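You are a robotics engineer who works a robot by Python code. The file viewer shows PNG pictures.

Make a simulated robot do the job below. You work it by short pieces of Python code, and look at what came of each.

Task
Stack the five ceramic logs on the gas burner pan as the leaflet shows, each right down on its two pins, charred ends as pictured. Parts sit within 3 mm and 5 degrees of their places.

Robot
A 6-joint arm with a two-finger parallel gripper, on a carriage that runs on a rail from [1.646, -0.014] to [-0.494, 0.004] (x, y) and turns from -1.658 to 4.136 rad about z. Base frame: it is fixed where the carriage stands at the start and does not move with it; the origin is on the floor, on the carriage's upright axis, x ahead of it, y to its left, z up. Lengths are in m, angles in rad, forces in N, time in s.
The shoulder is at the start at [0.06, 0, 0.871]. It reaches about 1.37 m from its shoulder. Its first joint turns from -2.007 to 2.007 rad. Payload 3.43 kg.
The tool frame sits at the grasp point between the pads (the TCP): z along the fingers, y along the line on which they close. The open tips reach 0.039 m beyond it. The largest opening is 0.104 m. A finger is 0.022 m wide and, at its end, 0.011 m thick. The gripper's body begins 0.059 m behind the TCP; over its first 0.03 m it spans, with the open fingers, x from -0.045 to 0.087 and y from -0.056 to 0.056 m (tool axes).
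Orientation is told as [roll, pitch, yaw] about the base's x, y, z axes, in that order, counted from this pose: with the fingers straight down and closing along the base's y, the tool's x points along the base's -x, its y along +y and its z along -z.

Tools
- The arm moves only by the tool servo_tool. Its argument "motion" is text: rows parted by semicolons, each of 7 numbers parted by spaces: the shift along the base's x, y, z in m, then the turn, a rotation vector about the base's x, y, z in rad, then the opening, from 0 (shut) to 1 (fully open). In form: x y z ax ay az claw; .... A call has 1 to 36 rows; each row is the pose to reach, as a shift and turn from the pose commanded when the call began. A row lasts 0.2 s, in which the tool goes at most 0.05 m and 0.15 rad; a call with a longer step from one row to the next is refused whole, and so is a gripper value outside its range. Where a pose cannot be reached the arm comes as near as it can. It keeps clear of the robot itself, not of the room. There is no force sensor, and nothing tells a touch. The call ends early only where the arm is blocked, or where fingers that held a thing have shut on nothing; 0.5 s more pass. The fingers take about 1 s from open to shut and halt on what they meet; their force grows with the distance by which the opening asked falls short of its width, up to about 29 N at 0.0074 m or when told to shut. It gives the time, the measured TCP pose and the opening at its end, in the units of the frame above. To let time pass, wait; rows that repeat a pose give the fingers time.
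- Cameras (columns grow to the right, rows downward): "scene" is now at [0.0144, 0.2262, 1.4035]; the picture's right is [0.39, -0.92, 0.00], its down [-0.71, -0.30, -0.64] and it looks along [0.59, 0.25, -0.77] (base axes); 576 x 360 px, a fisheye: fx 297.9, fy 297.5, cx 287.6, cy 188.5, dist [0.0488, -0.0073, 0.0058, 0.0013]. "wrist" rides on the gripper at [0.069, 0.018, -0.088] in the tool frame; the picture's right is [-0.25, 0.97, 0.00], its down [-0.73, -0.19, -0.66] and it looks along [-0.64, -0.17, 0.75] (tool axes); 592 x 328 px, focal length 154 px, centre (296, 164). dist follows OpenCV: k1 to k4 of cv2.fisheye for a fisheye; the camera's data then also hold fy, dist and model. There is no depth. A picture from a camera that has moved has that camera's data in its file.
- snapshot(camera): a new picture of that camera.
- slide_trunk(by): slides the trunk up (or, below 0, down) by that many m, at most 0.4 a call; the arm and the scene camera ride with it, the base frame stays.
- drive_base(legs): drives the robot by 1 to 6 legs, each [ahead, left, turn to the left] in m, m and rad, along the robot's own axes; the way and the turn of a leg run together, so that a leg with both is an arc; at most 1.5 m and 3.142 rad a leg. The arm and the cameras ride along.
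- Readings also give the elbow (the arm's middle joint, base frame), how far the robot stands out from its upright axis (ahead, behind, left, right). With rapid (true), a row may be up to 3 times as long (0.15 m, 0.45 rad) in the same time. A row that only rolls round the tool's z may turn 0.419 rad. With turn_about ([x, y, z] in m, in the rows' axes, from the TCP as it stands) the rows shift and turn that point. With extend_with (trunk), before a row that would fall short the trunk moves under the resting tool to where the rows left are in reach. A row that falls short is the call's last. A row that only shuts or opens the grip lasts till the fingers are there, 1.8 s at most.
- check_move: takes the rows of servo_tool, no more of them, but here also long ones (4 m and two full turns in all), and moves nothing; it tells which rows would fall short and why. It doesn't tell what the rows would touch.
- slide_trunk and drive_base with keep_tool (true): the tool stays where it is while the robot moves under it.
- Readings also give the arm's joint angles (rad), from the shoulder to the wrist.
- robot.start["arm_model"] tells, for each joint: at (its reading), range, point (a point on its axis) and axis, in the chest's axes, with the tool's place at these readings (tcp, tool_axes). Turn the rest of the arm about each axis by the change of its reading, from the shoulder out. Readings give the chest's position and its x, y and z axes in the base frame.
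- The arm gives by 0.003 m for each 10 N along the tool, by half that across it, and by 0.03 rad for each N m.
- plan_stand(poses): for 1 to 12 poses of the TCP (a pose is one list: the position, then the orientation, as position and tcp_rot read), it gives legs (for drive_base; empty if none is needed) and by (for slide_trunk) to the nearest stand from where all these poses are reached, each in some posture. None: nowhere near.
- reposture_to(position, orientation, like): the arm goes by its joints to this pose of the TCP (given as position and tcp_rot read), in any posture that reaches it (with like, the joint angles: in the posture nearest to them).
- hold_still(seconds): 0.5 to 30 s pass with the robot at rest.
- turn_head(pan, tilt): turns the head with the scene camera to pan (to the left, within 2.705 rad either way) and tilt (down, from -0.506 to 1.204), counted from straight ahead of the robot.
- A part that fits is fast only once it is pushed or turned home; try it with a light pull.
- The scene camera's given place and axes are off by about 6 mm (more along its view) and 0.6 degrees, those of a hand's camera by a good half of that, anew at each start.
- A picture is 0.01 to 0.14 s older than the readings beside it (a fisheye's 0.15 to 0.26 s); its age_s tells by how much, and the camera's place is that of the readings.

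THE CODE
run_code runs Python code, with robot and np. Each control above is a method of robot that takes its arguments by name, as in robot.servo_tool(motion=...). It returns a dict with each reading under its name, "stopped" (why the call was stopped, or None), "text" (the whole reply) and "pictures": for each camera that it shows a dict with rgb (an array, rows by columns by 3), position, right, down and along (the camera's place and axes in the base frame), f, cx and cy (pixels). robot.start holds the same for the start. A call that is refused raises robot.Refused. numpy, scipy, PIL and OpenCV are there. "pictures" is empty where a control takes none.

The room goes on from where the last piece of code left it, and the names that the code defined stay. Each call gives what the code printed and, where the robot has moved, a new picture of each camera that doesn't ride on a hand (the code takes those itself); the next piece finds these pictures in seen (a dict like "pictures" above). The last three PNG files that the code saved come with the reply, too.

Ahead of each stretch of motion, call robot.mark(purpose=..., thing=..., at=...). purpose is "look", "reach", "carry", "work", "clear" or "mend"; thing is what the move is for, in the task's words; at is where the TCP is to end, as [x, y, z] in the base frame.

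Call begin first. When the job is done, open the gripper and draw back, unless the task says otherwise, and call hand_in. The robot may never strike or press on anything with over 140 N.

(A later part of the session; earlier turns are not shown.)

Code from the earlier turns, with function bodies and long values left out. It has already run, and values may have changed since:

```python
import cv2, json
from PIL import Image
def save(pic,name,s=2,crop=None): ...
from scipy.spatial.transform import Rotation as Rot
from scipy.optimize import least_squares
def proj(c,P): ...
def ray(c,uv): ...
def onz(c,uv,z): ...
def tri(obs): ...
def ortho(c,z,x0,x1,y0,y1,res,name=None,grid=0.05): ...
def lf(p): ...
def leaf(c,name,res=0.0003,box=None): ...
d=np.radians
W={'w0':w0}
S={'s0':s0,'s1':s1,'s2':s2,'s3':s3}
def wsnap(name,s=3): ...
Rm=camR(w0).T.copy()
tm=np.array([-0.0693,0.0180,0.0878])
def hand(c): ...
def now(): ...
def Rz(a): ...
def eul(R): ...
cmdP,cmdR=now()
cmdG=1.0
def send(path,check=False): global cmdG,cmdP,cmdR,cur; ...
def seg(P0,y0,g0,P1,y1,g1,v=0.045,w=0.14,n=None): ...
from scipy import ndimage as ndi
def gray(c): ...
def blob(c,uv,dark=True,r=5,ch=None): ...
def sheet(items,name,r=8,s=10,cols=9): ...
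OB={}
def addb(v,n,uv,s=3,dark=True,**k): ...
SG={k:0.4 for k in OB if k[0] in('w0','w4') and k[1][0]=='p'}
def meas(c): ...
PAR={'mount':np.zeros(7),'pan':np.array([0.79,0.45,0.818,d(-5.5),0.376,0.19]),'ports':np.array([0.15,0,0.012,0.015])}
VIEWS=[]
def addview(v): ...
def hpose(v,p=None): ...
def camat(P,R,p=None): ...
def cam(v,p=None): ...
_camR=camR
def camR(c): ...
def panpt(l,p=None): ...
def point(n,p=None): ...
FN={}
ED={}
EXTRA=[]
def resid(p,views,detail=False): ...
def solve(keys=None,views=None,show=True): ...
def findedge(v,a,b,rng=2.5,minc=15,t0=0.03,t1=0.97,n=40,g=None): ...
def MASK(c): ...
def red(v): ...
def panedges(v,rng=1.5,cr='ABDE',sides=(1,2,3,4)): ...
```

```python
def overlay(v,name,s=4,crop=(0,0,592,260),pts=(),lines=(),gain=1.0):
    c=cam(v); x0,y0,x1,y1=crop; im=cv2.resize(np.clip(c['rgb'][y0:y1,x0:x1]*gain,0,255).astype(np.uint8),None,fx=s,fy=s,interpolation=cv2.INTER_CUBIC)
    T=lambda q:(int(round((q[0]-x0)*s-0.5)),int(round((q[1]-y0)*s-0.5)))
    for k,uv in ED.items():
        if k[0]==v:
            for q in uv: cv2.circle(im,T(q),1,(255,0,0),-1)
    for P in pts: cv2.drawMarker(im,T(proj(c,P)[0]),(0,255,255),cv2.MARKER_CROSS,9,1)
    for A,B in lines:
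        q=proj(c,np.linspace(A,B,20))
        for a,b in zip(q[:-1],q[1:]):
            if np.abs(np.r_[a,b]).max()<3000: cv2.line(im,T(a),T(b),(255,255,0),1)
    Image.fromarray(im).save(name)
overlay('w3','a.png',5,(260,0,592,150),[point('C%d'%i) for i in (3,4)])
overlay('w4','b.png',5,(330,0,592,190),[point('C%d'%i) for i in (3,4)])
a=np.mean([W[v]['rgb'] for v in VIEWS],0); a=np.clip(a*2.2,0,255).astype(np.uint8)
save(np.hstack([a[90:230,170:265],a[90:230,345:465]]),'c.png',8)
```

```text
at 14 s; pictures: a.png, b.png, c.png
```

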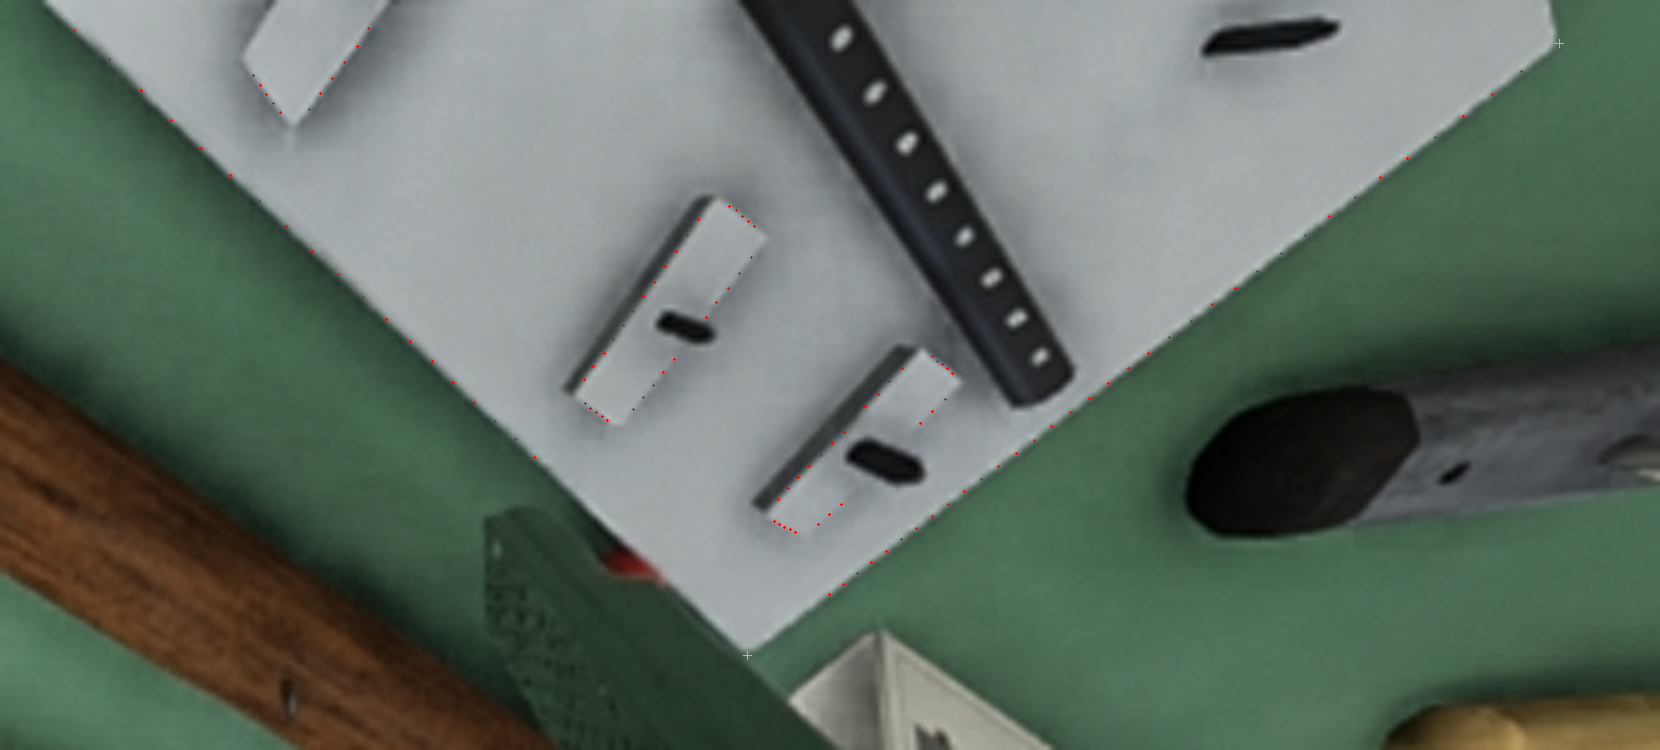

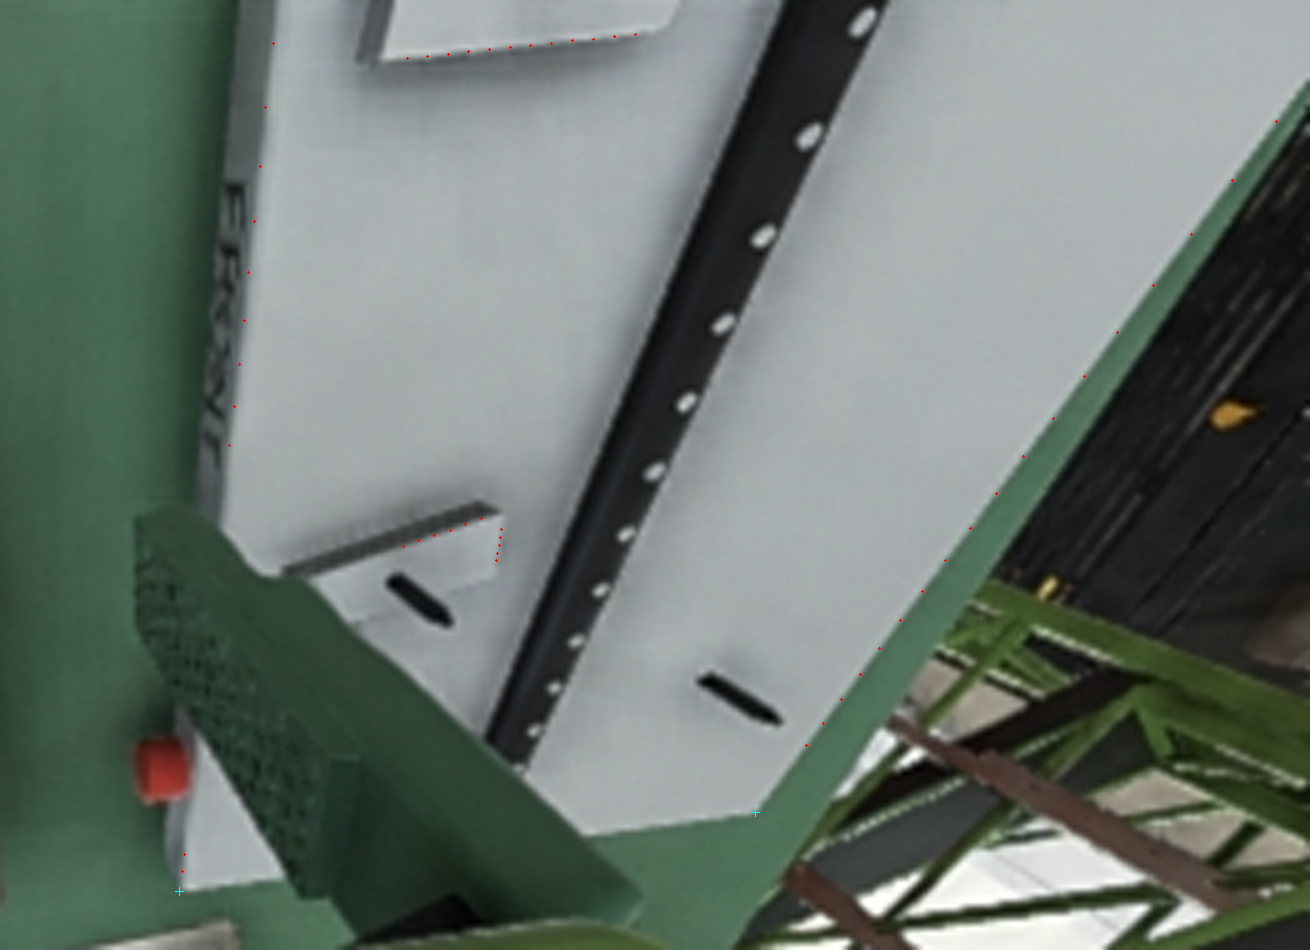

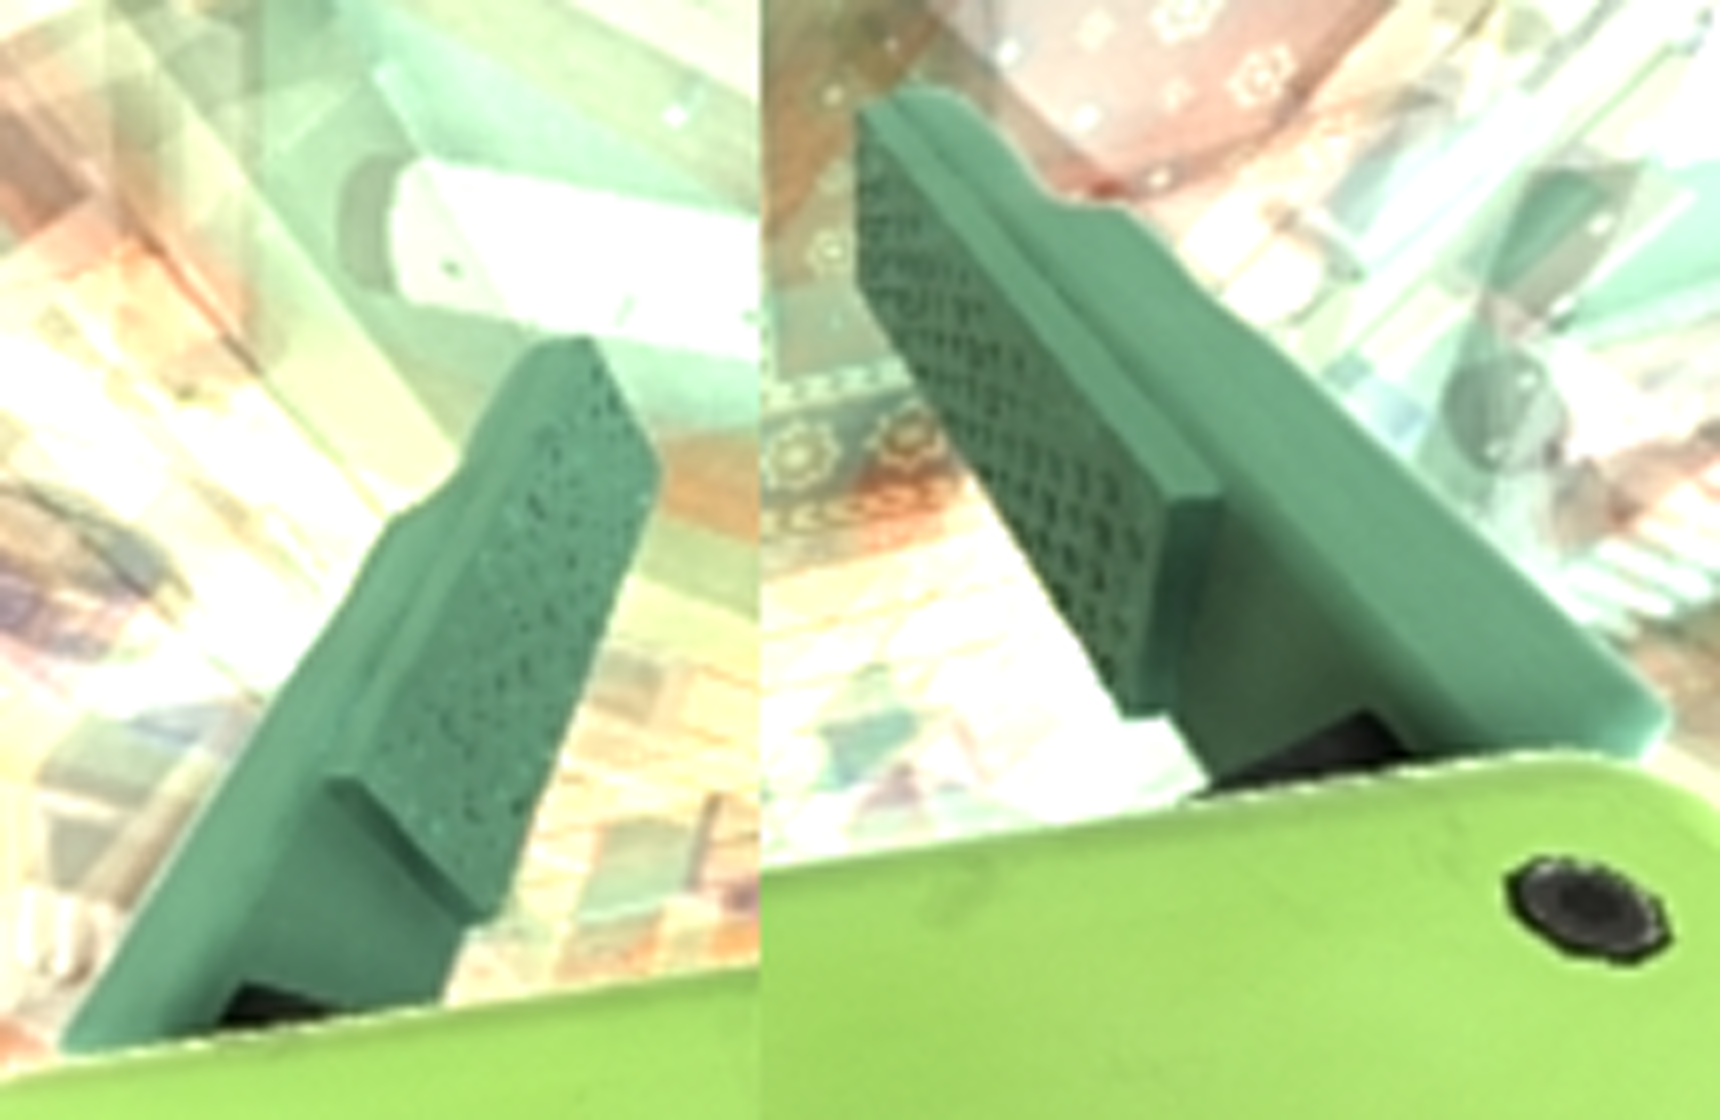

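```python
for k in list(OB):
    if k[1][0]=='C': SG[k]=1.5
PADUV=np.array([(170+u/8,90+v/8) for u,v in [(590,337),(662,470),(358,775),(497,918)]]+[(345+(u-760)/8,90+v/8) for u,v in [(858,108),(858,285),(1172,498),(1122,718)]])
PAR['pad']=np.array([0.011,-0.039,0.02,0.052])
def padres(p,C,det):
    hw,zt,zr,g=p['pad']; pts=[(sx*hw,s*g,z) for s in(-1,1) for z in(zt,zr) for sx in(-1,1)]
    e=proj(camat(np.zeros(3),np.eye(3),p),pts)-PADUV; det[('pad',)]=e.ravel()
    return np.r_[e.ravel()/0.4,(zt+0.039)/0.0006,(g-0.052)/0.0002]
EXTRA.append(padres)
for k in list(ED):
    if k[0]=='w0' and k[1][0]=='K': ED.pop(k)
solve(); print(np.round(resid(PAR,VIEWS,True)[('pad',)],2))
# pin outline fit
ANG=np.linspace(0,2*np.pi,24,endpoint=False)
def pinpts(x,y,z,h,r,tl,rt): return np.vstack([np.c_[x+rr*np.cos(ANG),y+rr*np.sin(ANG),np.full(24,zz)] for rr,zz in((r,z),(r,z+h-tl),(rt,z+h))])
from scipy.spatial import ConvexHull
def cover(c,pts,box,blur=0.45):
    x0,y0,x1,y1=box; ss=3; Y,X=np.mgrid[y0*ss:y1*ss,x0*ss:x1*ss]; X=(X+.5)/ss; Y=(Y+.5)/ss
    eq=ConvexHull(proj(c,pts)).equations; sd=(X[...,None]*eq[:,0]+Y[...,None]*eq[:,1]+eq[:,2]).max(-1)
    a=ndi.gaussian_filter(np.clip(0.5-sd*ss,0,1),blur*ss); return a.reshape(y1-y0,ss,x1-x0,ss).mean((1,3))
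def fitpin(views,x0,z,show=None,prior=(0.02,0.003,0.004,0.0015),psd=(0.01,0.01,0.002,0.001),cams=None):
    cs=cams or [cam(v) for v in views]; x=np.r_[x0[:2],prior]
    for it in range(2):
        bx=[]
        for c in cs:
            q=proj(c,pinpts(x[0],x[1],z,*x[2:])); bx.append((max(0,int(q[:,0].min())-3),max(0,int(q[:,1].min())-3),min(592,int(q[:,0].max())+4),int(q[:,1].max())+4))
        def f(x,ret=False):
            o=[];ims=[]
            for c,b in zip(cs,bx):
                a=cover(c,pinpts(x[0],x[1],z,*x[2:]),b); g=gray(c)[b[1]:b[3],b[0]:b[2]]
                Y,X=np.mgrid[:a.shape[0],:a.shape[1]]; A=np.c_[(1-a).ravel(),((1-a)*X).ravel(),((1-a)*Y).ravel()]
                t=g.ravel()-15*a.ravel(); e=A@np.linalg.lstsq(A,t,rcond=None)[0]-t; o.append(e/10); ims.append((g,g+e.reshape(g.shape)))
            return ims if ret else np.concatenate(o+[(x[2:]-prior)/np.array(psd)])
        r=least_squares(lambda y:f(x+y*0.001),np.zeros(6),diff_step=None,max_nfev=30); x=x+r.x*0.001
    return x,np.sqrt(np.mean(r.fun**2))*10
zp=PAR['pan'][2]; zc=zp+PAR['crd'][2]
PIN={}
for n,vs,x0,z in [('A',['w0','w1','w2'],PAR['crA'],zc),('B',['w1','w2'],PAR['crB'],zc),('D',['w2','w3','w4'],PAR['crD'],zc),('E',['w3'],PAR['crE'],zc),('Rk',['w0','w1'],onz(cam('w1'),(706/3,155/3),zp+0.01),zp),('Rn',['w3','w4'],onz(cam('w4'),(1434/3,419/3),zp+0.01),zp)]:
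    x,e=fitpin(vs,x0,z); PIN[n]=np.r_[x[:2],z]; print(n,np.round(x*1000,2),round(e,1))
for a,b,h1,h2 in [('A','B','wk','wn'),('Rk','Rn','bk','bn')]: print(a,b,np.linalg.norm(PIN[a]-PIN[b]),np.linalg.norm((PAR[h1]-PAR[h2])[:2]))
```

```text
rms 0.4016905169314254
mount [   1.33   -2.03    3.53   -8.49    2.27   -3.45 -327.39] +- [  0.39   0.23   0.88   1.03   1.39   1.62 231.5 ]
pan [ 796.57  446.13  824.03 -109.11  368.54  189.28] +- [0.44 0.35 1.1  1.8  0.76 0.34]
ports [149.82   1.83  11.81  15.  ] +- [0.36 0.11 0.18 0.03]
wn [1062.65  382.71  836.52] +- [0.74 0.58 1.17]
wk [1044.38  470.68  836.86] +- [0.71 0.6  1.19]
rk [1127.25  454.91  831.27] +- [0.95 0.72 1.25]
rn [1127.8   555.41  831.1 ] +- [1.01 0.87 1.31]
bn [924.71 623.36 851.46] +- [1.55 2.41 5.61]
bk [687.43 647.27 846.67] +- [0.91 0.65 1.37]
v_w0 [-0.04  0.15 -0.   -0.23  0.21  0.43] +- [0.56 0.59 0.53 1.07 1.29 1.23]
v_w1 [-0.94  0.34  0.48  0.28  0.61 -0.02] +- [0.53 0.42 0.44 1.3  1.37 1.03]
v_w2 [ 0.   -0.41 -0.11 -0.42 -1.44  0.34] +- [0.39 0.4  0.37 1.33 1.22 0.92]
v_w3 [ 0.61 -0.06 -0.24 -0.05  0.16 -0.14] +- [0.4  0.37 0.38 1.27 1.23 0.91]
v_w4 [ 0.24 -0.01 -0.1   0.2   0.07 -0.04] +- [0.45 0.42 0.41 1.21 1.31 1.13]
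crd [47.51 17.75 10.63] +- [0.13 0.09 0.3 ]
crA [ 937.55  474.07 -248.01] +- [0.45 0.43 7.58]
crB [ 850.3   496.21 -248.06] +- [0.37 0.37 4.24]
crD [741.3  506.26  62.39] +- [0.44 0.37 5.8 ]
crE [665.7  501.19  67.1 ] +- [0.59 0.42 9.  ]
pad [ 10.29 -39.07  28.78  52.25] +- [0.14 0.6  0.76 0.22]
[ 0.   -0.22  0.34  0.22  0.06 -0.59 -0.12  0.11 -0.23  0.38 -0.11  0.1  -0.31  0.33  0.47  0.03]
A [937.85 474.09  27.1    3.29   9.2    0.2 ] 18.3
B [850.5  495.94  33.39   1.58   3.38   1.34] 7.0
D [741.18 506.2   24.07   2.04   4.99   0.79] 7.3
E [664.96 501.04  23.11   3.54   4.98   1.4 ] 12.2
Rk [910.31 383.36  24.15   3.24   4.76   1.47] 9.0
Rn [671.42 409.1   23.97   2.1    5.08   0.9 ] 9.1
A B 0.09004123613540507 0.08984663943154406
Rk Rn 0.24027580718072672 0.2384825706569138
at 14 s; pictures: none, as the robot has not moved
```

```python
def levelres(p,C,det): return np.array([(p[a][2]-p[b][2])/0.0003 for a,b in LEVEL])
LEVEL=[('bn','bk'),('wn','wk'),('rn','rk')]; EXTRA.append(levelres); solve(show=False)
print(PAR['bn'],PAR['bk'],np.linalg.norm(PAR['bn']-PAR['bk']),np.degrees(np.arctan2(*(PAR['bn']-PAR['bk'])[1::-1])))
def strip(c,A,B,z,L=0.17,Wd=0.04,res=0.00022,gain=1.5,marks=()):
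    M=(A+B)/2; e=(B-A)*[1,1,0]; e/=np.linalg.norm(e); n=np.array([-e[1],e[0],0]); M=np.r_[M[:2],z]
    U,V=np.meshgrid(np.arange(-L,L,res),np.arange(Wd,-Wd,-res)); P=M+U.reshape(-1,1)*e+V.reshape(-1,1)*n
    uv=proj(c,P).reshape(U.shape+(2,)).astype(np.float32)-0.5
    im=cv2.remap(np.clip(c['rgb']*gain,0,255).astype(np.uint8),uv[...,0],uv[...,1],cv2.INTER_CUBIC)
    for Q in (A,B)+tuple(marks):
        cv2.circle(im,(int(round(((Q-M)@e+L)/res)),int(round((Wd-(Q-M)@n)/res))),int(0.005/res),(0,255,255),1)
    for u in np.arange(-int(L*100),int(L*100)+1)/100: cv2.circle(im,(int(round((u+L)/res)),int(round(Wd/res))),1,(255,255,0),-1)
    for v in np.arange(-int(Wd*100),int(Wd*100)+1)/100: cv2.circle(im,(int(round(L/res)),int(round((Wd-v)/res))),1,(255,255,0),-1)
    return im
Image.fromarray(np.vstack([strip(cam(v),PAR['bk'],PAR['bn'],PAR['bk'][2]) for v in ['w1','w2','w3','w4']])).save('a.png')
# table height from the pan's lower edge
for v,uv,n in [('w0',(410+207/8,862/8),'C1')]:
    P=point(n); zs=np.linspace(0.77,0.82,200); e=np.linalg.norm(proj(cam(v),[np.r_[P[:2],z] for z in zs])-uv,axis=1); print('table',zs[e.argmin()],e.min())
for v,uv,sg in [('w4',(330+238/5,0/5),1),('w4',(330+200/5,480/5),1),('w0',(410+578/8,0),-1)]:
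    c=cam(v); dd=ray(c,uv); n=Rz(PAR['pan'][3])[:,1]; t=((panpt([0,sg*PAR['pan'][5]/2,0])-c['position'])@n)/(dd@n); print(c['position']+t*dd)
```

```text
[0.926  0.6253 0.8468] [0.6876 0.6472 0.8468] 0.23939869504062536 -5.241691097566124
table 0.8051758793969849 1.135582873111151
[0.8629 0.5341 0.8043]
[0.7711 0.5441 0.8072]
[0.7853 0.3521 0.8019]
at 14 s; pictures: a.png
```

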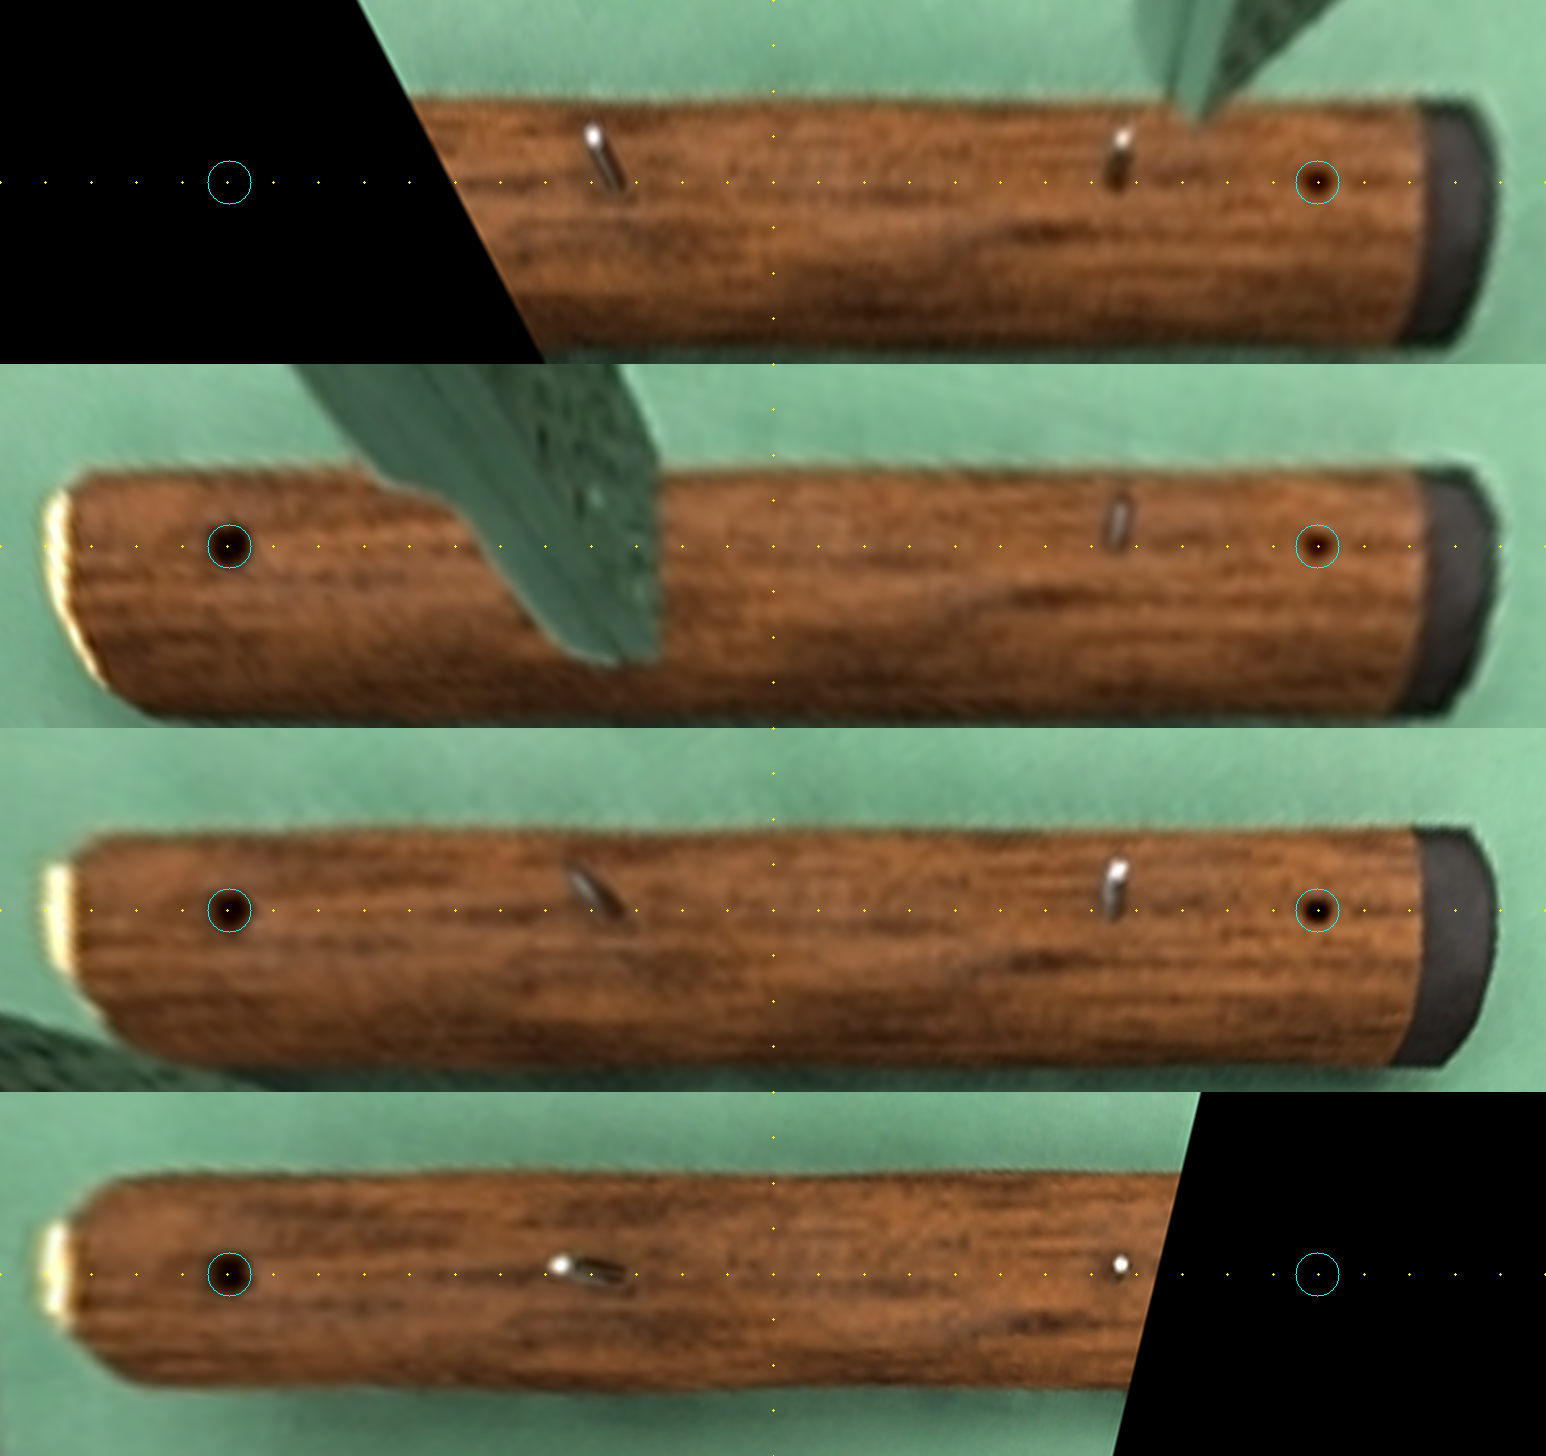

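```python
def sync(v):
    global cmdP,cmdR
    cmdP,cmdR=hpose(v); cmdP=cmdP.copy()
def line(P1,R1,g1=None,n=None,v=0.035,P0=None,R0=None,g0=None,ease=True):
    P0=cmdP if P0 is None else np.array(P0,float); R0=cmdR if R0 is None else R0; g0=cmdG if g0 is None else g0; g1=g0 if g1 is None else g1
    P1=np.array(P1,float); rv=Rot.from_matrix(R1@R0.T).as_rotvec()
    n=n or int(max(1,np.ceil(max(np.linalg.norm(P1-P0)/v,np.linalg.norm(rv)/0.1))))
    ts=np.arange(1,n+1)/n
    if ease: ts=ts+0.35*ts*(1-ts)
    return [(P0+(P1-P0)*t,Rot.from_rotvec(rv*t).as_matrix()@R0,g0+(g1-g0)*t) for t in ts]
def ang(a): return np.arctan2(a[1],a[0])
sync('w4')
M=(PAR['bn']+PAR['bk'])/2; yb=ang(PAR['bk']-PAR['bn']); G=np.r_[M[:2],0.849]; print(G,np.degrees(yb))
robot.mark(purpose='reach',thing='brown rear log',at=G.round(4).tolist())
send(line(G,Rz(yb),0.7,n=4)); wsnap('w5')
send([(cmdP,cmdR,0.0)]); wsnap('w6')
```

```text
[0.8068 0.6363 0.849 ] 174.7583089024339
stopped None | pos [0.8072 0.6356 0.8481] camP [0.8052 0.6342 0.8479] err mm [-1.53 -2.1  -1.13] rot err mrad [-2.2 -2.7  1.4] gap 0.0729 q [-0.248, 0.757, 0.0, 1.873, -0.005, 0.511, -2.152]
stopped None | pos [0.8072 0.6354 0.8484] camP [0.8052 0.634  0.8482] err mm [-1.59 -2.28 -0.81] rot err mrad [-5.  -2.8  0.4] gap 0.0548 q [-0.248, 0.757, 0.0, 1.871, -0.01, 0.515, -2.147]
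at 17 s; pictures: scene, w5.png, w6.png
```

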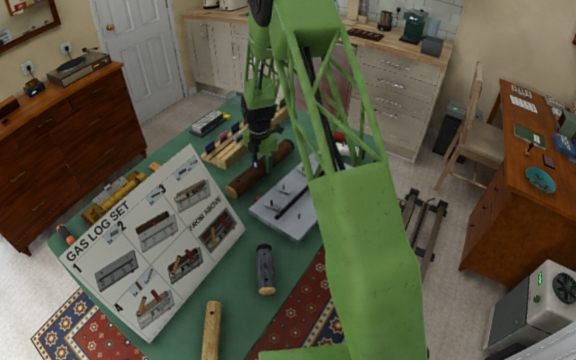

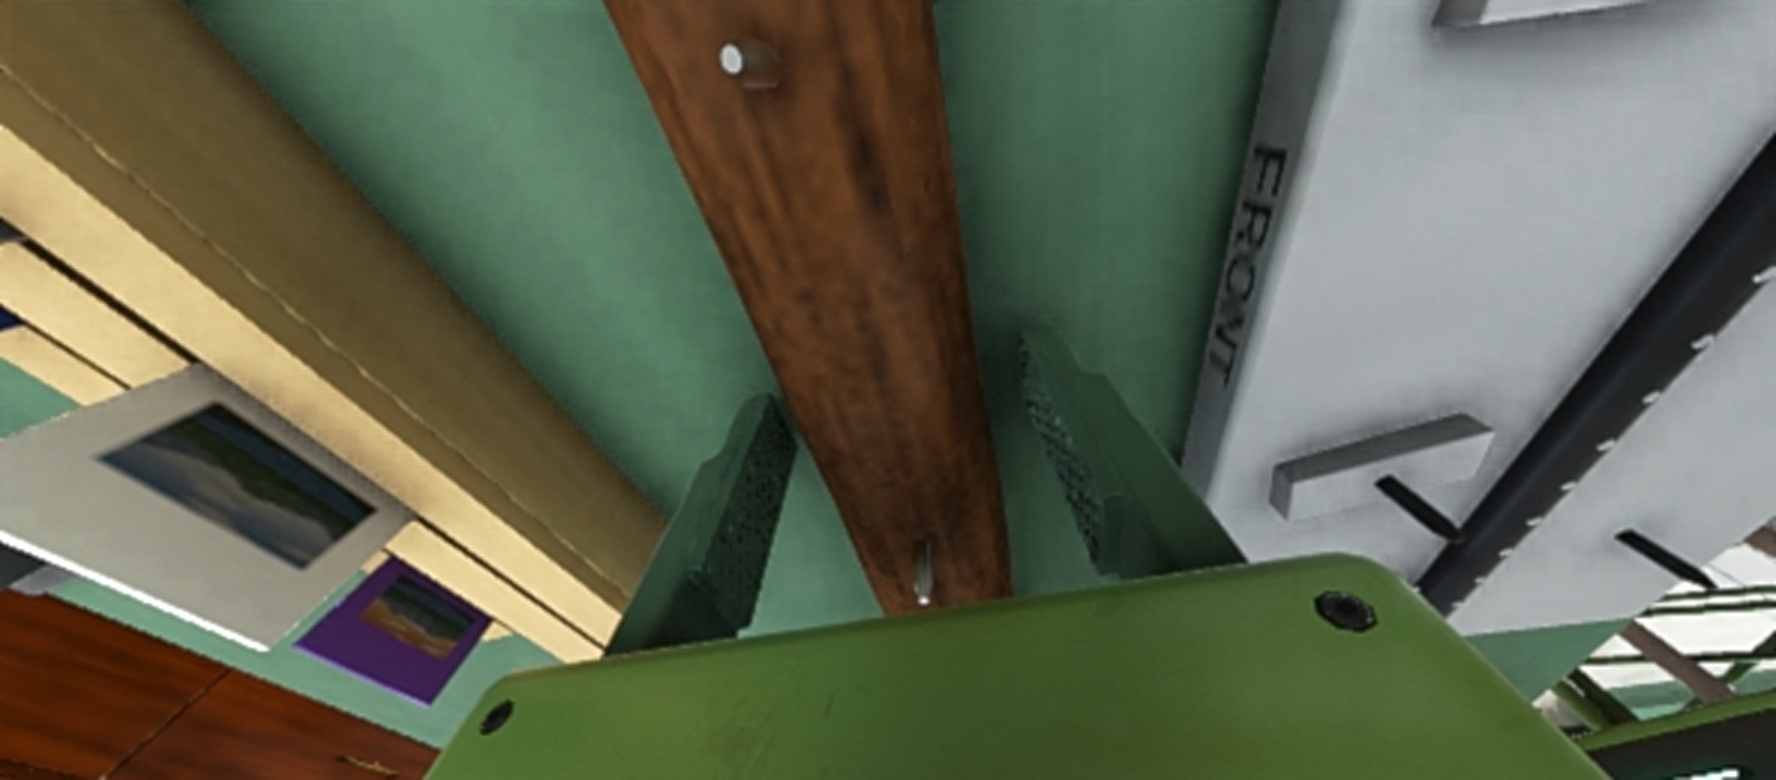

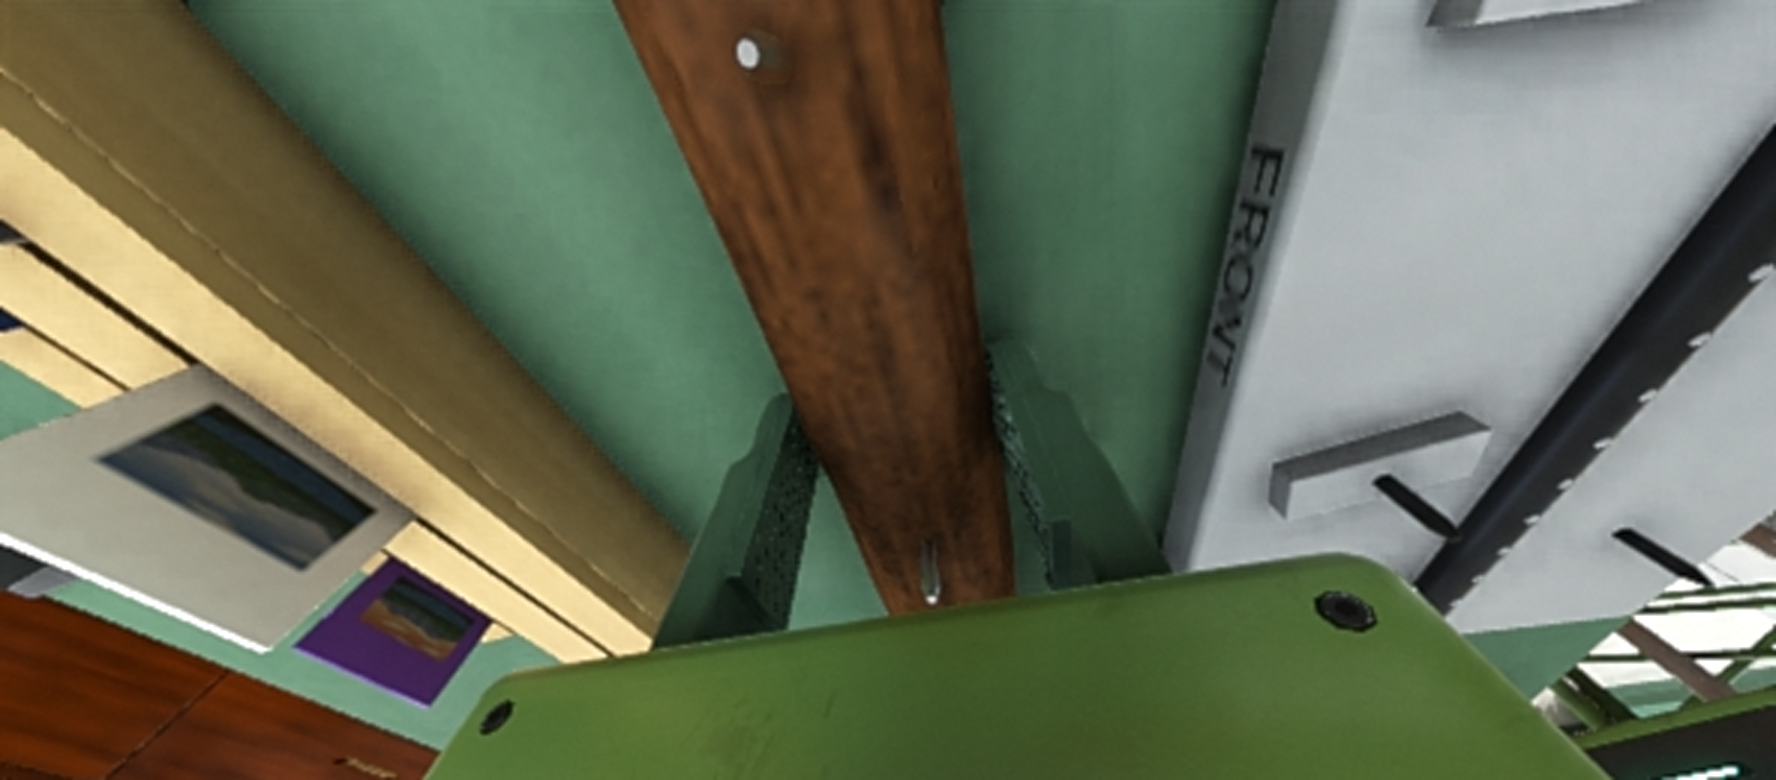

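```python
addview('w5')
for v,n,uv in [('w5','bp1',(731,59)),('w5','bp2',(925,600)),('w4','bp1',(822,42)),('w4','bp2',(911,412)),('w3','bp1',(764,314)),('w1','bp1',(1084,286)),('w1','bp2',(1237,87))]:
    addb(v,n,uv,dark=False,r=9 if (v,n)==('w5','bp1') else 4); SG[(v,n)]=0.3 if v in('w4','w5') else 0.6
for n in('bp1','bp2'): PAR[n]=tri([(cam(v),uv) for (v,m),uv in OB.items() if m==n])[0]
LEVEL.append(('bp1','bp2'))
for k,uv in enumerate([(1765,274),(1703,343),(1652,398),(1607,444),(1569,486),(1535,521)]):
    q=[np.linalg.norm(proj(cam('w5'),point('p%d'%j))[0]-np.array(uv)/3) for j in range(21)]; j=int(np.argmin(q)); print(j,round(q[j],2),end='; ')
    OB[('w5','p%d'%j)]=np.array(uv)/3; SG[('w5','p%d'%j)]=0.6
solve(show=False); panedges('w5',rng=2); solve()
for k,e in resid(PAR,VIEWS,True).items():
    if k[0]=='w5' or k[-1][:2]=='bp': print(k,np.round(e,2))
sheet([(v+n,W[v],uv,proj(cam(v),point(n))[0]) for (v,n),uv in OB.items() if n[:2]=='bp'],'sh.png')
```

```text
11 3.5; 12 2.69; 13 2.01; 14 2.21; 15 1.74; 16 1.91; rms 0.4664222722097467
mount [   1.29   -1.91    3.62   -9.4     2.61   -3.63 -147.23] +- [  0.36   0.23   0.86   0.96   1.25   1.6  209.28]
pan [ 796.78  446.19  823.24 -108.7   368.86  189.63] +- [0.41 0.32 1.03 1.76 0.68 0.31]
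ports [149.85   1.84  11.9   15.01] +- [0.33 0.11 0.14 0.03]
wn [1063.1   382.74  835.88] +- [0.7  0.56 1.1 ]
wk [1044.92  470.89  835.94] +- [0.65 0.57 1.1 ]
rk [1128.    455.08  830.34] +- [0.9  0.69 1.18]
rn [1128.41  555.73  830.3 ] +- [0.89 0.81 1.19]
bn [926.08 625.64 846.49] +- [0.49 0.65 1.35]
bk [687.74 647.35 846.48] +- [0.86 0.58 1.32]
v_w0 [-0.11 -0.12  0.04  0.24 -0.24  0.8 ] +- [0.56 0.58 0.52 1.04 1.28 1.25]
v_w1 [-1.02  0.58  0.36  0.7   0.59  0.21] +- [0.52 0.43 0.42 1.33 1.36 1.  ]
v_w2 [-0.04 -0.27 -0.42 -0.26 -1.31  0.5 ] +- [0.37 0.38 0.37 1.3  1.17 0.9 ]
v_w3 [ 0.59  0.04 -0.36  0.07 -0.15  0.61] +- [0.36 0.34 0.37 1.26 1.18 0.88]
v_w4 [ 0.46  0.11 -0.49 -0.1   1.11  0.34] +- [0.38 0.35 0.39 1.12 1.33 0.99]
crd [47.53 17.74 10.98] +- [0.12 0.09 0.16]
crA [ 937.72  474.26 -247.82] +- [0.41 0.4  7.57]
crB [ 850.44  496.41 -248.09] +- [0.34 0.33 4.22]
crD [741.44 506.45  63.02] +- [0.39 0.33 5.36]
crE [665.89 501.36  67.72] +- [0.51 0.39 8.96]
pad [ 10.29 -39.07  28.79  52.25] +- [0.14 0.6  0.76 0.21]
v_w5 [-0.02 -0.3   1.09  1.22 -2.22 -2.01] +- [0.37 0.36 0.46 1.33 1.37 1.09]
bp1 [881.69 629.67 865.61] +- [0.39 0.48 1.24]
bp2 [772.08 639.74 865.66] +- [0.73 0.48 1.21]
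('w5', 'bp1') [-0.16  0.07]
('w5', 'bp2') [-0.1  -0.01]
('w4', 'bp1') [ 0.34 -0.13]
('w4', 'bp2') [ 0.08 -0.07]
('w3', 'bp1') [ 0.08 -0.03]
('w1', 'bp1') [-0.13 -0.23]
('w1', 'bp2') [-0.04 -0.42]
('w5', 'p11') [ 0.2  -0.17]
('w5', 'p12') [ 0.08 -0.76]
('w5', 'p13') [-0.32 -0.33]
('w5', 'p14') [-0.09  0.26]
('w5', 'p15') [-0.12 -0.05]
('w5', 'p16') [0.19 0.18]
('w5', 'C2', 'C3') [0.11 0.12 7.  ]
('w5', 'C3', 'C4') [-0.1  0.1 10. ]
('w5', 'C4', 'C1') [0.3  0.54 3.  ]
('w5', 'KD0', 'KD1') [-0.01  0.04  9.  ]
('w5', 'KD3', 'KD0') [0.02 0.06 5.  ]
at 17 s; pictures: sh.png
```

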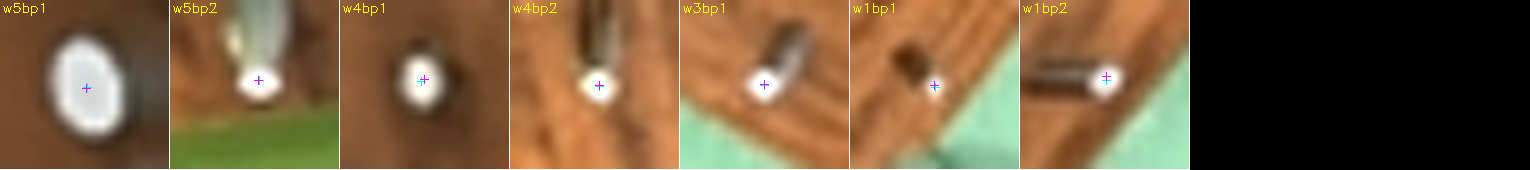

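```python
def ramp(t,a,b,e=0.2):
    u=np.clip((t-a)/(b-a),0,1); vm=1/(1-e)
    return np.where(u<e,vm*u*u/(2*e),np.where(u>1-e,1-vm*(1-u)**2/(2*e),vm*(u-e/2)))
def yawof(R,near): 
    y=np.arctan2(R[1,0],R[0,0]); return y+2*np.pi*np.round((near-y)/(2*np.pi))
def arc(P1,y0,y1,ztop,g1=None,up=3,down=3,lap=1,v=0.04,w=0.14,gspan=None):
    P0=cmdP; P1=np.array(P1,float); y0=yawof(cmdR,y0); tilt=Rot.from_matrix(cmdR@Rz(y0).T).as_rotvec(); g1=cmdG if g1 is None else g1
    m=int(np.ceil(max(np.linalg.norm((P1-P0)[:2])/v,abs(y1-y0)/w,2)/0.85)); a=max(up-lap,0); b=a+m; n=b+max(down-lap,0); out=[]
    for t in range(1,n+1):
        s=ramp(t,a,b,0.15); P=P0+(P1-P0)*s
        P[2]=P0[2]+(ztop-P0[2])*(ramp(t,0,up) if up else s)+(P1[2]-ztop)*(ramp(t,n-down,n) if down else s)
        out.append((P,Rot.from_rotvec(tilt*(1-s)).as_matrix()@Rz(y0+(y1-y0)*s),float(cmdG+(g1-cmdG)*s)))
    return out
T=(PIN['Rk']+PIN['Rn'])/2; yt=ang(PIN['Rk']-PIN['Rn']); print(T,np.degrees(yt))
sync('w5')
robot.mark(purpose='carry',thing='brown rear log',at=[round(T[0],4),round(T[1],4),0.87])
path=arc([T[0],T[1],0.905],yb,yt,0.935,up=4,down=4,lap=2); print(len(path))
send(path); wsnap('w7'); S['s6']=robot.snapshot(camera='scene')['pictures']['scene']; save(S['s6'],'s6.png',6,(220,90,400,250))
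```

```text
[0.7909 0.3962 0.824 ] -6.149347947487758
31
stopped stopped in row 5: the held thing left the tool; the commanded pose is now the measured one | pos [0.8035 0.6274 0.9355] camP [0.805  0.6273 0.9354] err mm [ 14.12 231.12  30.37] rot err mrad [ -10.6   -6.7 3061.6] gap 0.0003 q [-0.243, 0.651, 0.0, 1.857, -0.007, 0.627, -2.061]
at 18 s; pictures: scene, w7.png, s6.png
```

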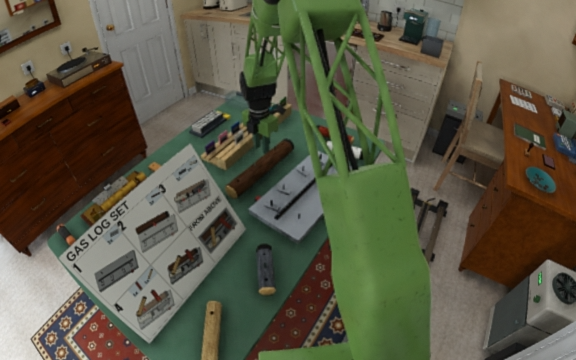

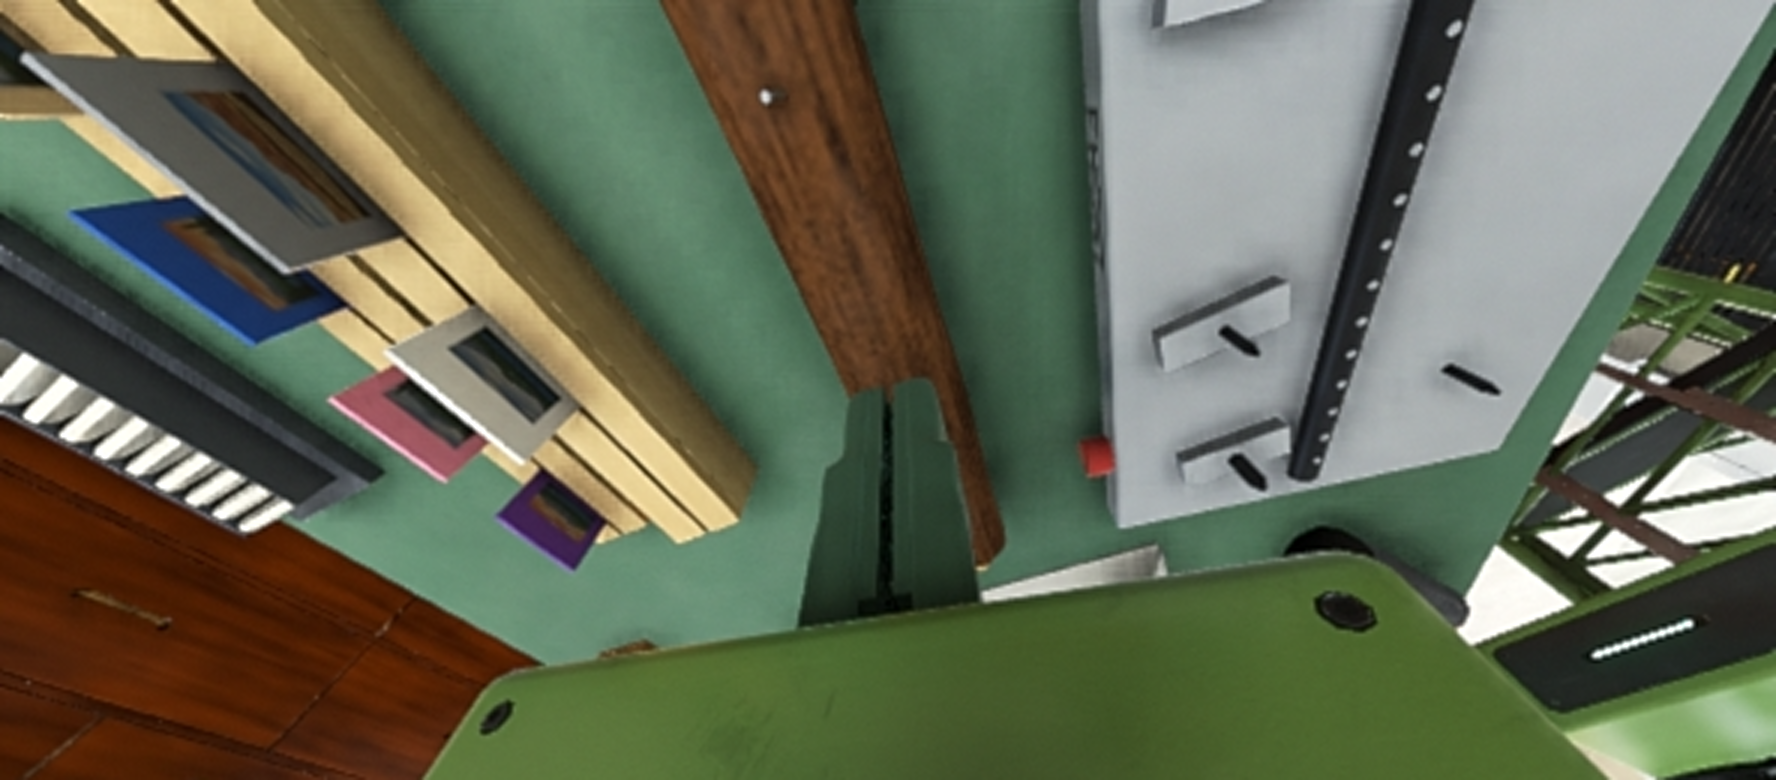

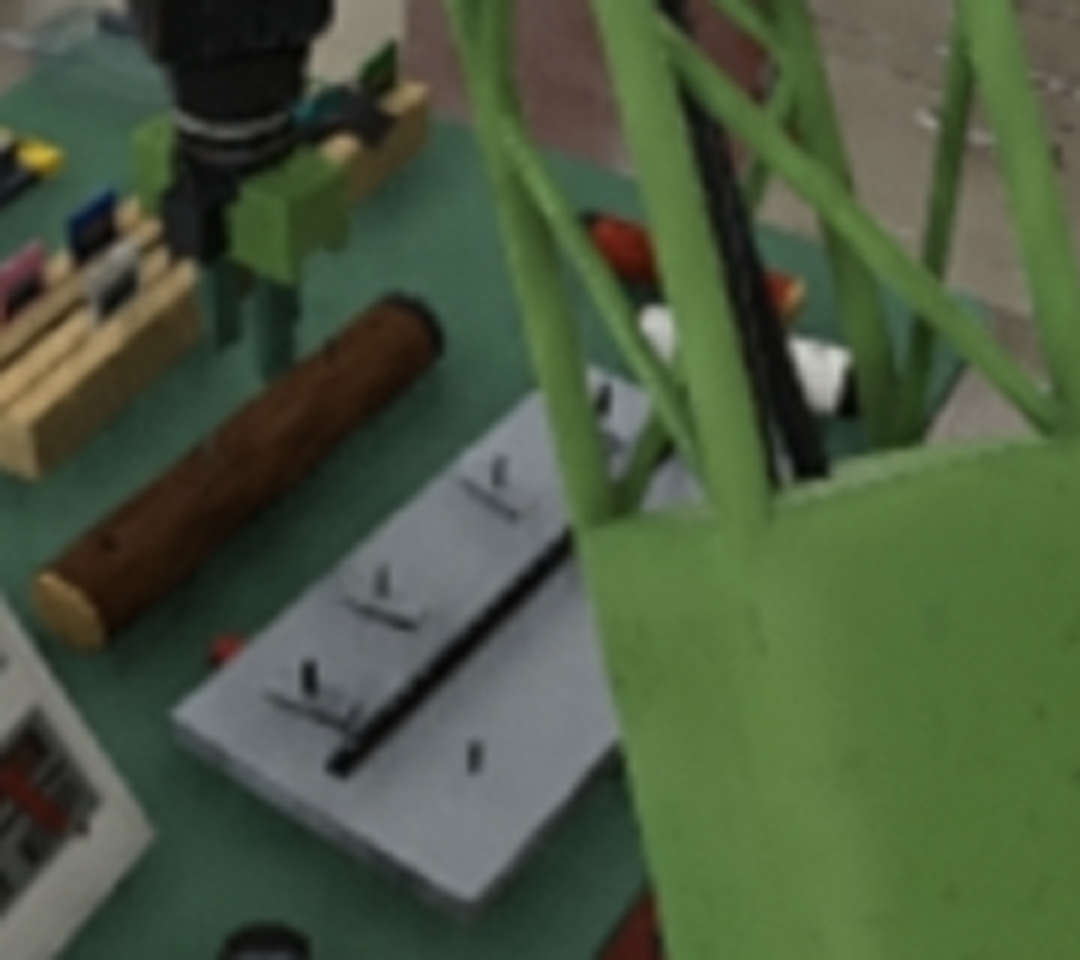

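```python
print([ (np.round(P-path[0][0],4),g) for P,R,g in path[:6]])
def autoports(v,r=3,sg=0.4,tol=3.0):
    c=cam(v); g=ndi.gaussian_filter(gray(W[v]),0.7)
    for j in range(21):
        q=proj(c,point('p%d'%j))[0]; OB.pop((v,'p%d'%j),None)
        if not(6<q[0]<586 and 6<q[1]<320) or MASK(W[v])[int(q[1]),int(q[0])]: continue
        try: b=blob(W[v],q,False,r=r)
        except Exception: continue
        if np.isfinite(b).all() and np.linalg.norm(b-q)<tol and g[int(b[1]),int(b[0])]>110: OB[(v,'p%d'%j)]=b; SG[(v,'p%d'%j)]=sg
addview('w6'); PAR['v_w6']=PAR['v_w5'].copy(); addview('w7')
for v in('w6','w7'):
    for it in range(2): panedges(v,rng=2.5 if it==0 else 1.2); solve(['v_'+v],[v],show=it==1)
def hp(c,s1=0.7,s2=4):
    g=np.log(c['rgb'][...,0].astype(float)+c['rgb'][...,1]+20); return ndi.gaussian_filter(g,s1)-ndi.gaussian_filter(g,s2)
def chroma(c):
    a=c['rgb'].astype(float); return ndi.gaussian_filter((a[...,1]-a[...,0])/(a[...,0]+a[...,1]+10),0.7)
def samp(im,uv): return ndi.map_coordinates(im,[uv[:,1]-0.5,uv[:,0]-0.5],order=1,mode='nearest')
Mb=(PAR['bn']+PAR['bk'])/2; Rb=Rz(ang(PAR['bk']-PAR['bn']))
for v,l in [('w5',[(731,59),(925,600)]),('w6',[(748,53),(932,598)]),('w7',[(766,96)])]:
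    for uv in l:
        b=blob(W[v],np.array(uv)/3,False,r=9 if uv[1]<70 else 4); print(v,np.round((onz(cam(v),b,PAR['bp1'][2])-Mb)@Rb*1000,2))
# silhouette tangents in the log's cross-section
def tangents(v,M,R,xs,zc=-0.025,half=0.05):
    c=cam(v); ch=chroma(c); out=[]; cl=(c['position']-M)@R
    for x in xs:
        for s in(1,-1):
            ys=s*np.arange(0.005,half,0.0001); P=M+np.c_[np.full(len(ys),x),ys,np.full(len(ys),zc)]@R.T; uv=proj(c,P)
            if uv[:,1].min()<1 or samp(MASK(W[v]),uv[:int(len(ys)*0.6)]).max()>0: continue
            pr=samp(ch,uv); i=np.argmax(np.gradient(ndi.gaussian_filter1d(pr,4))); out.append((x,s,ys[i]))
    return cl,np.array(out)
im=np.full((800,900,3),255,np.uint8); T2=lambda y,z:(int(450+y*1e4),int(200-z*1e4))
for v,col in zip(['w1','w2','w3','w4','w5'],[(255,0,0),(0,160,0),(0,0,255),(200,0,200),(0,0,0)]):
    cl,o=tangents(v,Mb,Rb,np.arange(-0.075,-0.02,0.01))
    for s in(1,-1):
        y=np.median(o[o[:,1]==s,2]); print(v,s,np.round(o[o[:,1]==s,2]*1000,1)); a=np.array([y,-0.025]); dd=a-cl[1:]; dd/=np.linalg.norm(dd); cv2.line(im,T2(*(a-dd*0.06)),T2(*(a+dd*0.06)),col,1)
cv2.line(im,T2(-.04,0),T2(.04,0),(0,0,0)); cv2.line(im,T2(-.04,-.0435),T2(.04,-.0435),(0,0,0)); cv2.circle(im,T2(0,-.0273),273,(255,150,0))
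Image.fromarray(im).save('a.png')
save(np.clip(W['w3']['rgb']*1.8,0,255).astype(np.uint8),'b.png',8,(180,25,280,110))
save(np.clip(W['w6']['rgb']*2.2,0,255).astype(np.uint8),'c.png',8,(220,90,400,220))
```

```text
[(array([0., 0., 0.]), 0.0), (array([0.    , 0.    , 0.0269]), 0.0), (array([-0.0001, -0.0013,  0.0537]), 0.0), (array([-0.0003, -0.0051,  0.0698]), 0.0), (array([-0.0007, -0.0115,  0.0698]), 0.0), (array([-0.0013, -0.0205,  0.0698]), 0.0)]
rms 0.5568980510712923
v_w6 [-0.54 -0.62  0.28 -0.31 -0.82 -1.24] +- [0.31 0.17 0.28 1.08 1.12 1.  ]
rms 0.5388505523549271
v_w7 [ 0.3  -0.36 -0.66 -2.69 -0.82  1.22] +- [0.16 0.13 0.27 0.87 1.04 0.86]
w5 [-75.09   0.07  19.13]
w5 [35.08 -0.01 19.13]
w6 [-74.5    2.8   19.13]
w6 [35.11  2.74 19.13]
w7 [-75.86  -0.62  19.13]
w1 1 [27.7 28.1 28.1 28.1 28.1 28.3]
w1 -1 [-30.1 -30.1 -29.8 -30.2 -30.7]
w2 1 [27.9 28.9 28.7 28.3 29.5 29.1]
w2 -1 [-31.4 -31.2 -31.1 -31.2 -31.2 -31.3]
w3 1 [28.4 27.9 27.8 28.5 28.8 28.4]
w3 -1 [-30.  -29.7 -29.3 -29.1 -29.8 -29.9]
w4 1 [26.8 26.9 26.5 26.4 26.1]
w4 -1 [-27.6 -27.8 -27.6 -27.9 -27.6 -27.1]
w5 1 [27.4 27.3 27.1 26.9 26.6]
w5 -1 [-29.  -28.9 -28.8 -28.9 -28.9 -29.1]
at 18 s; pictures: a.png, b.png, c.png
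```

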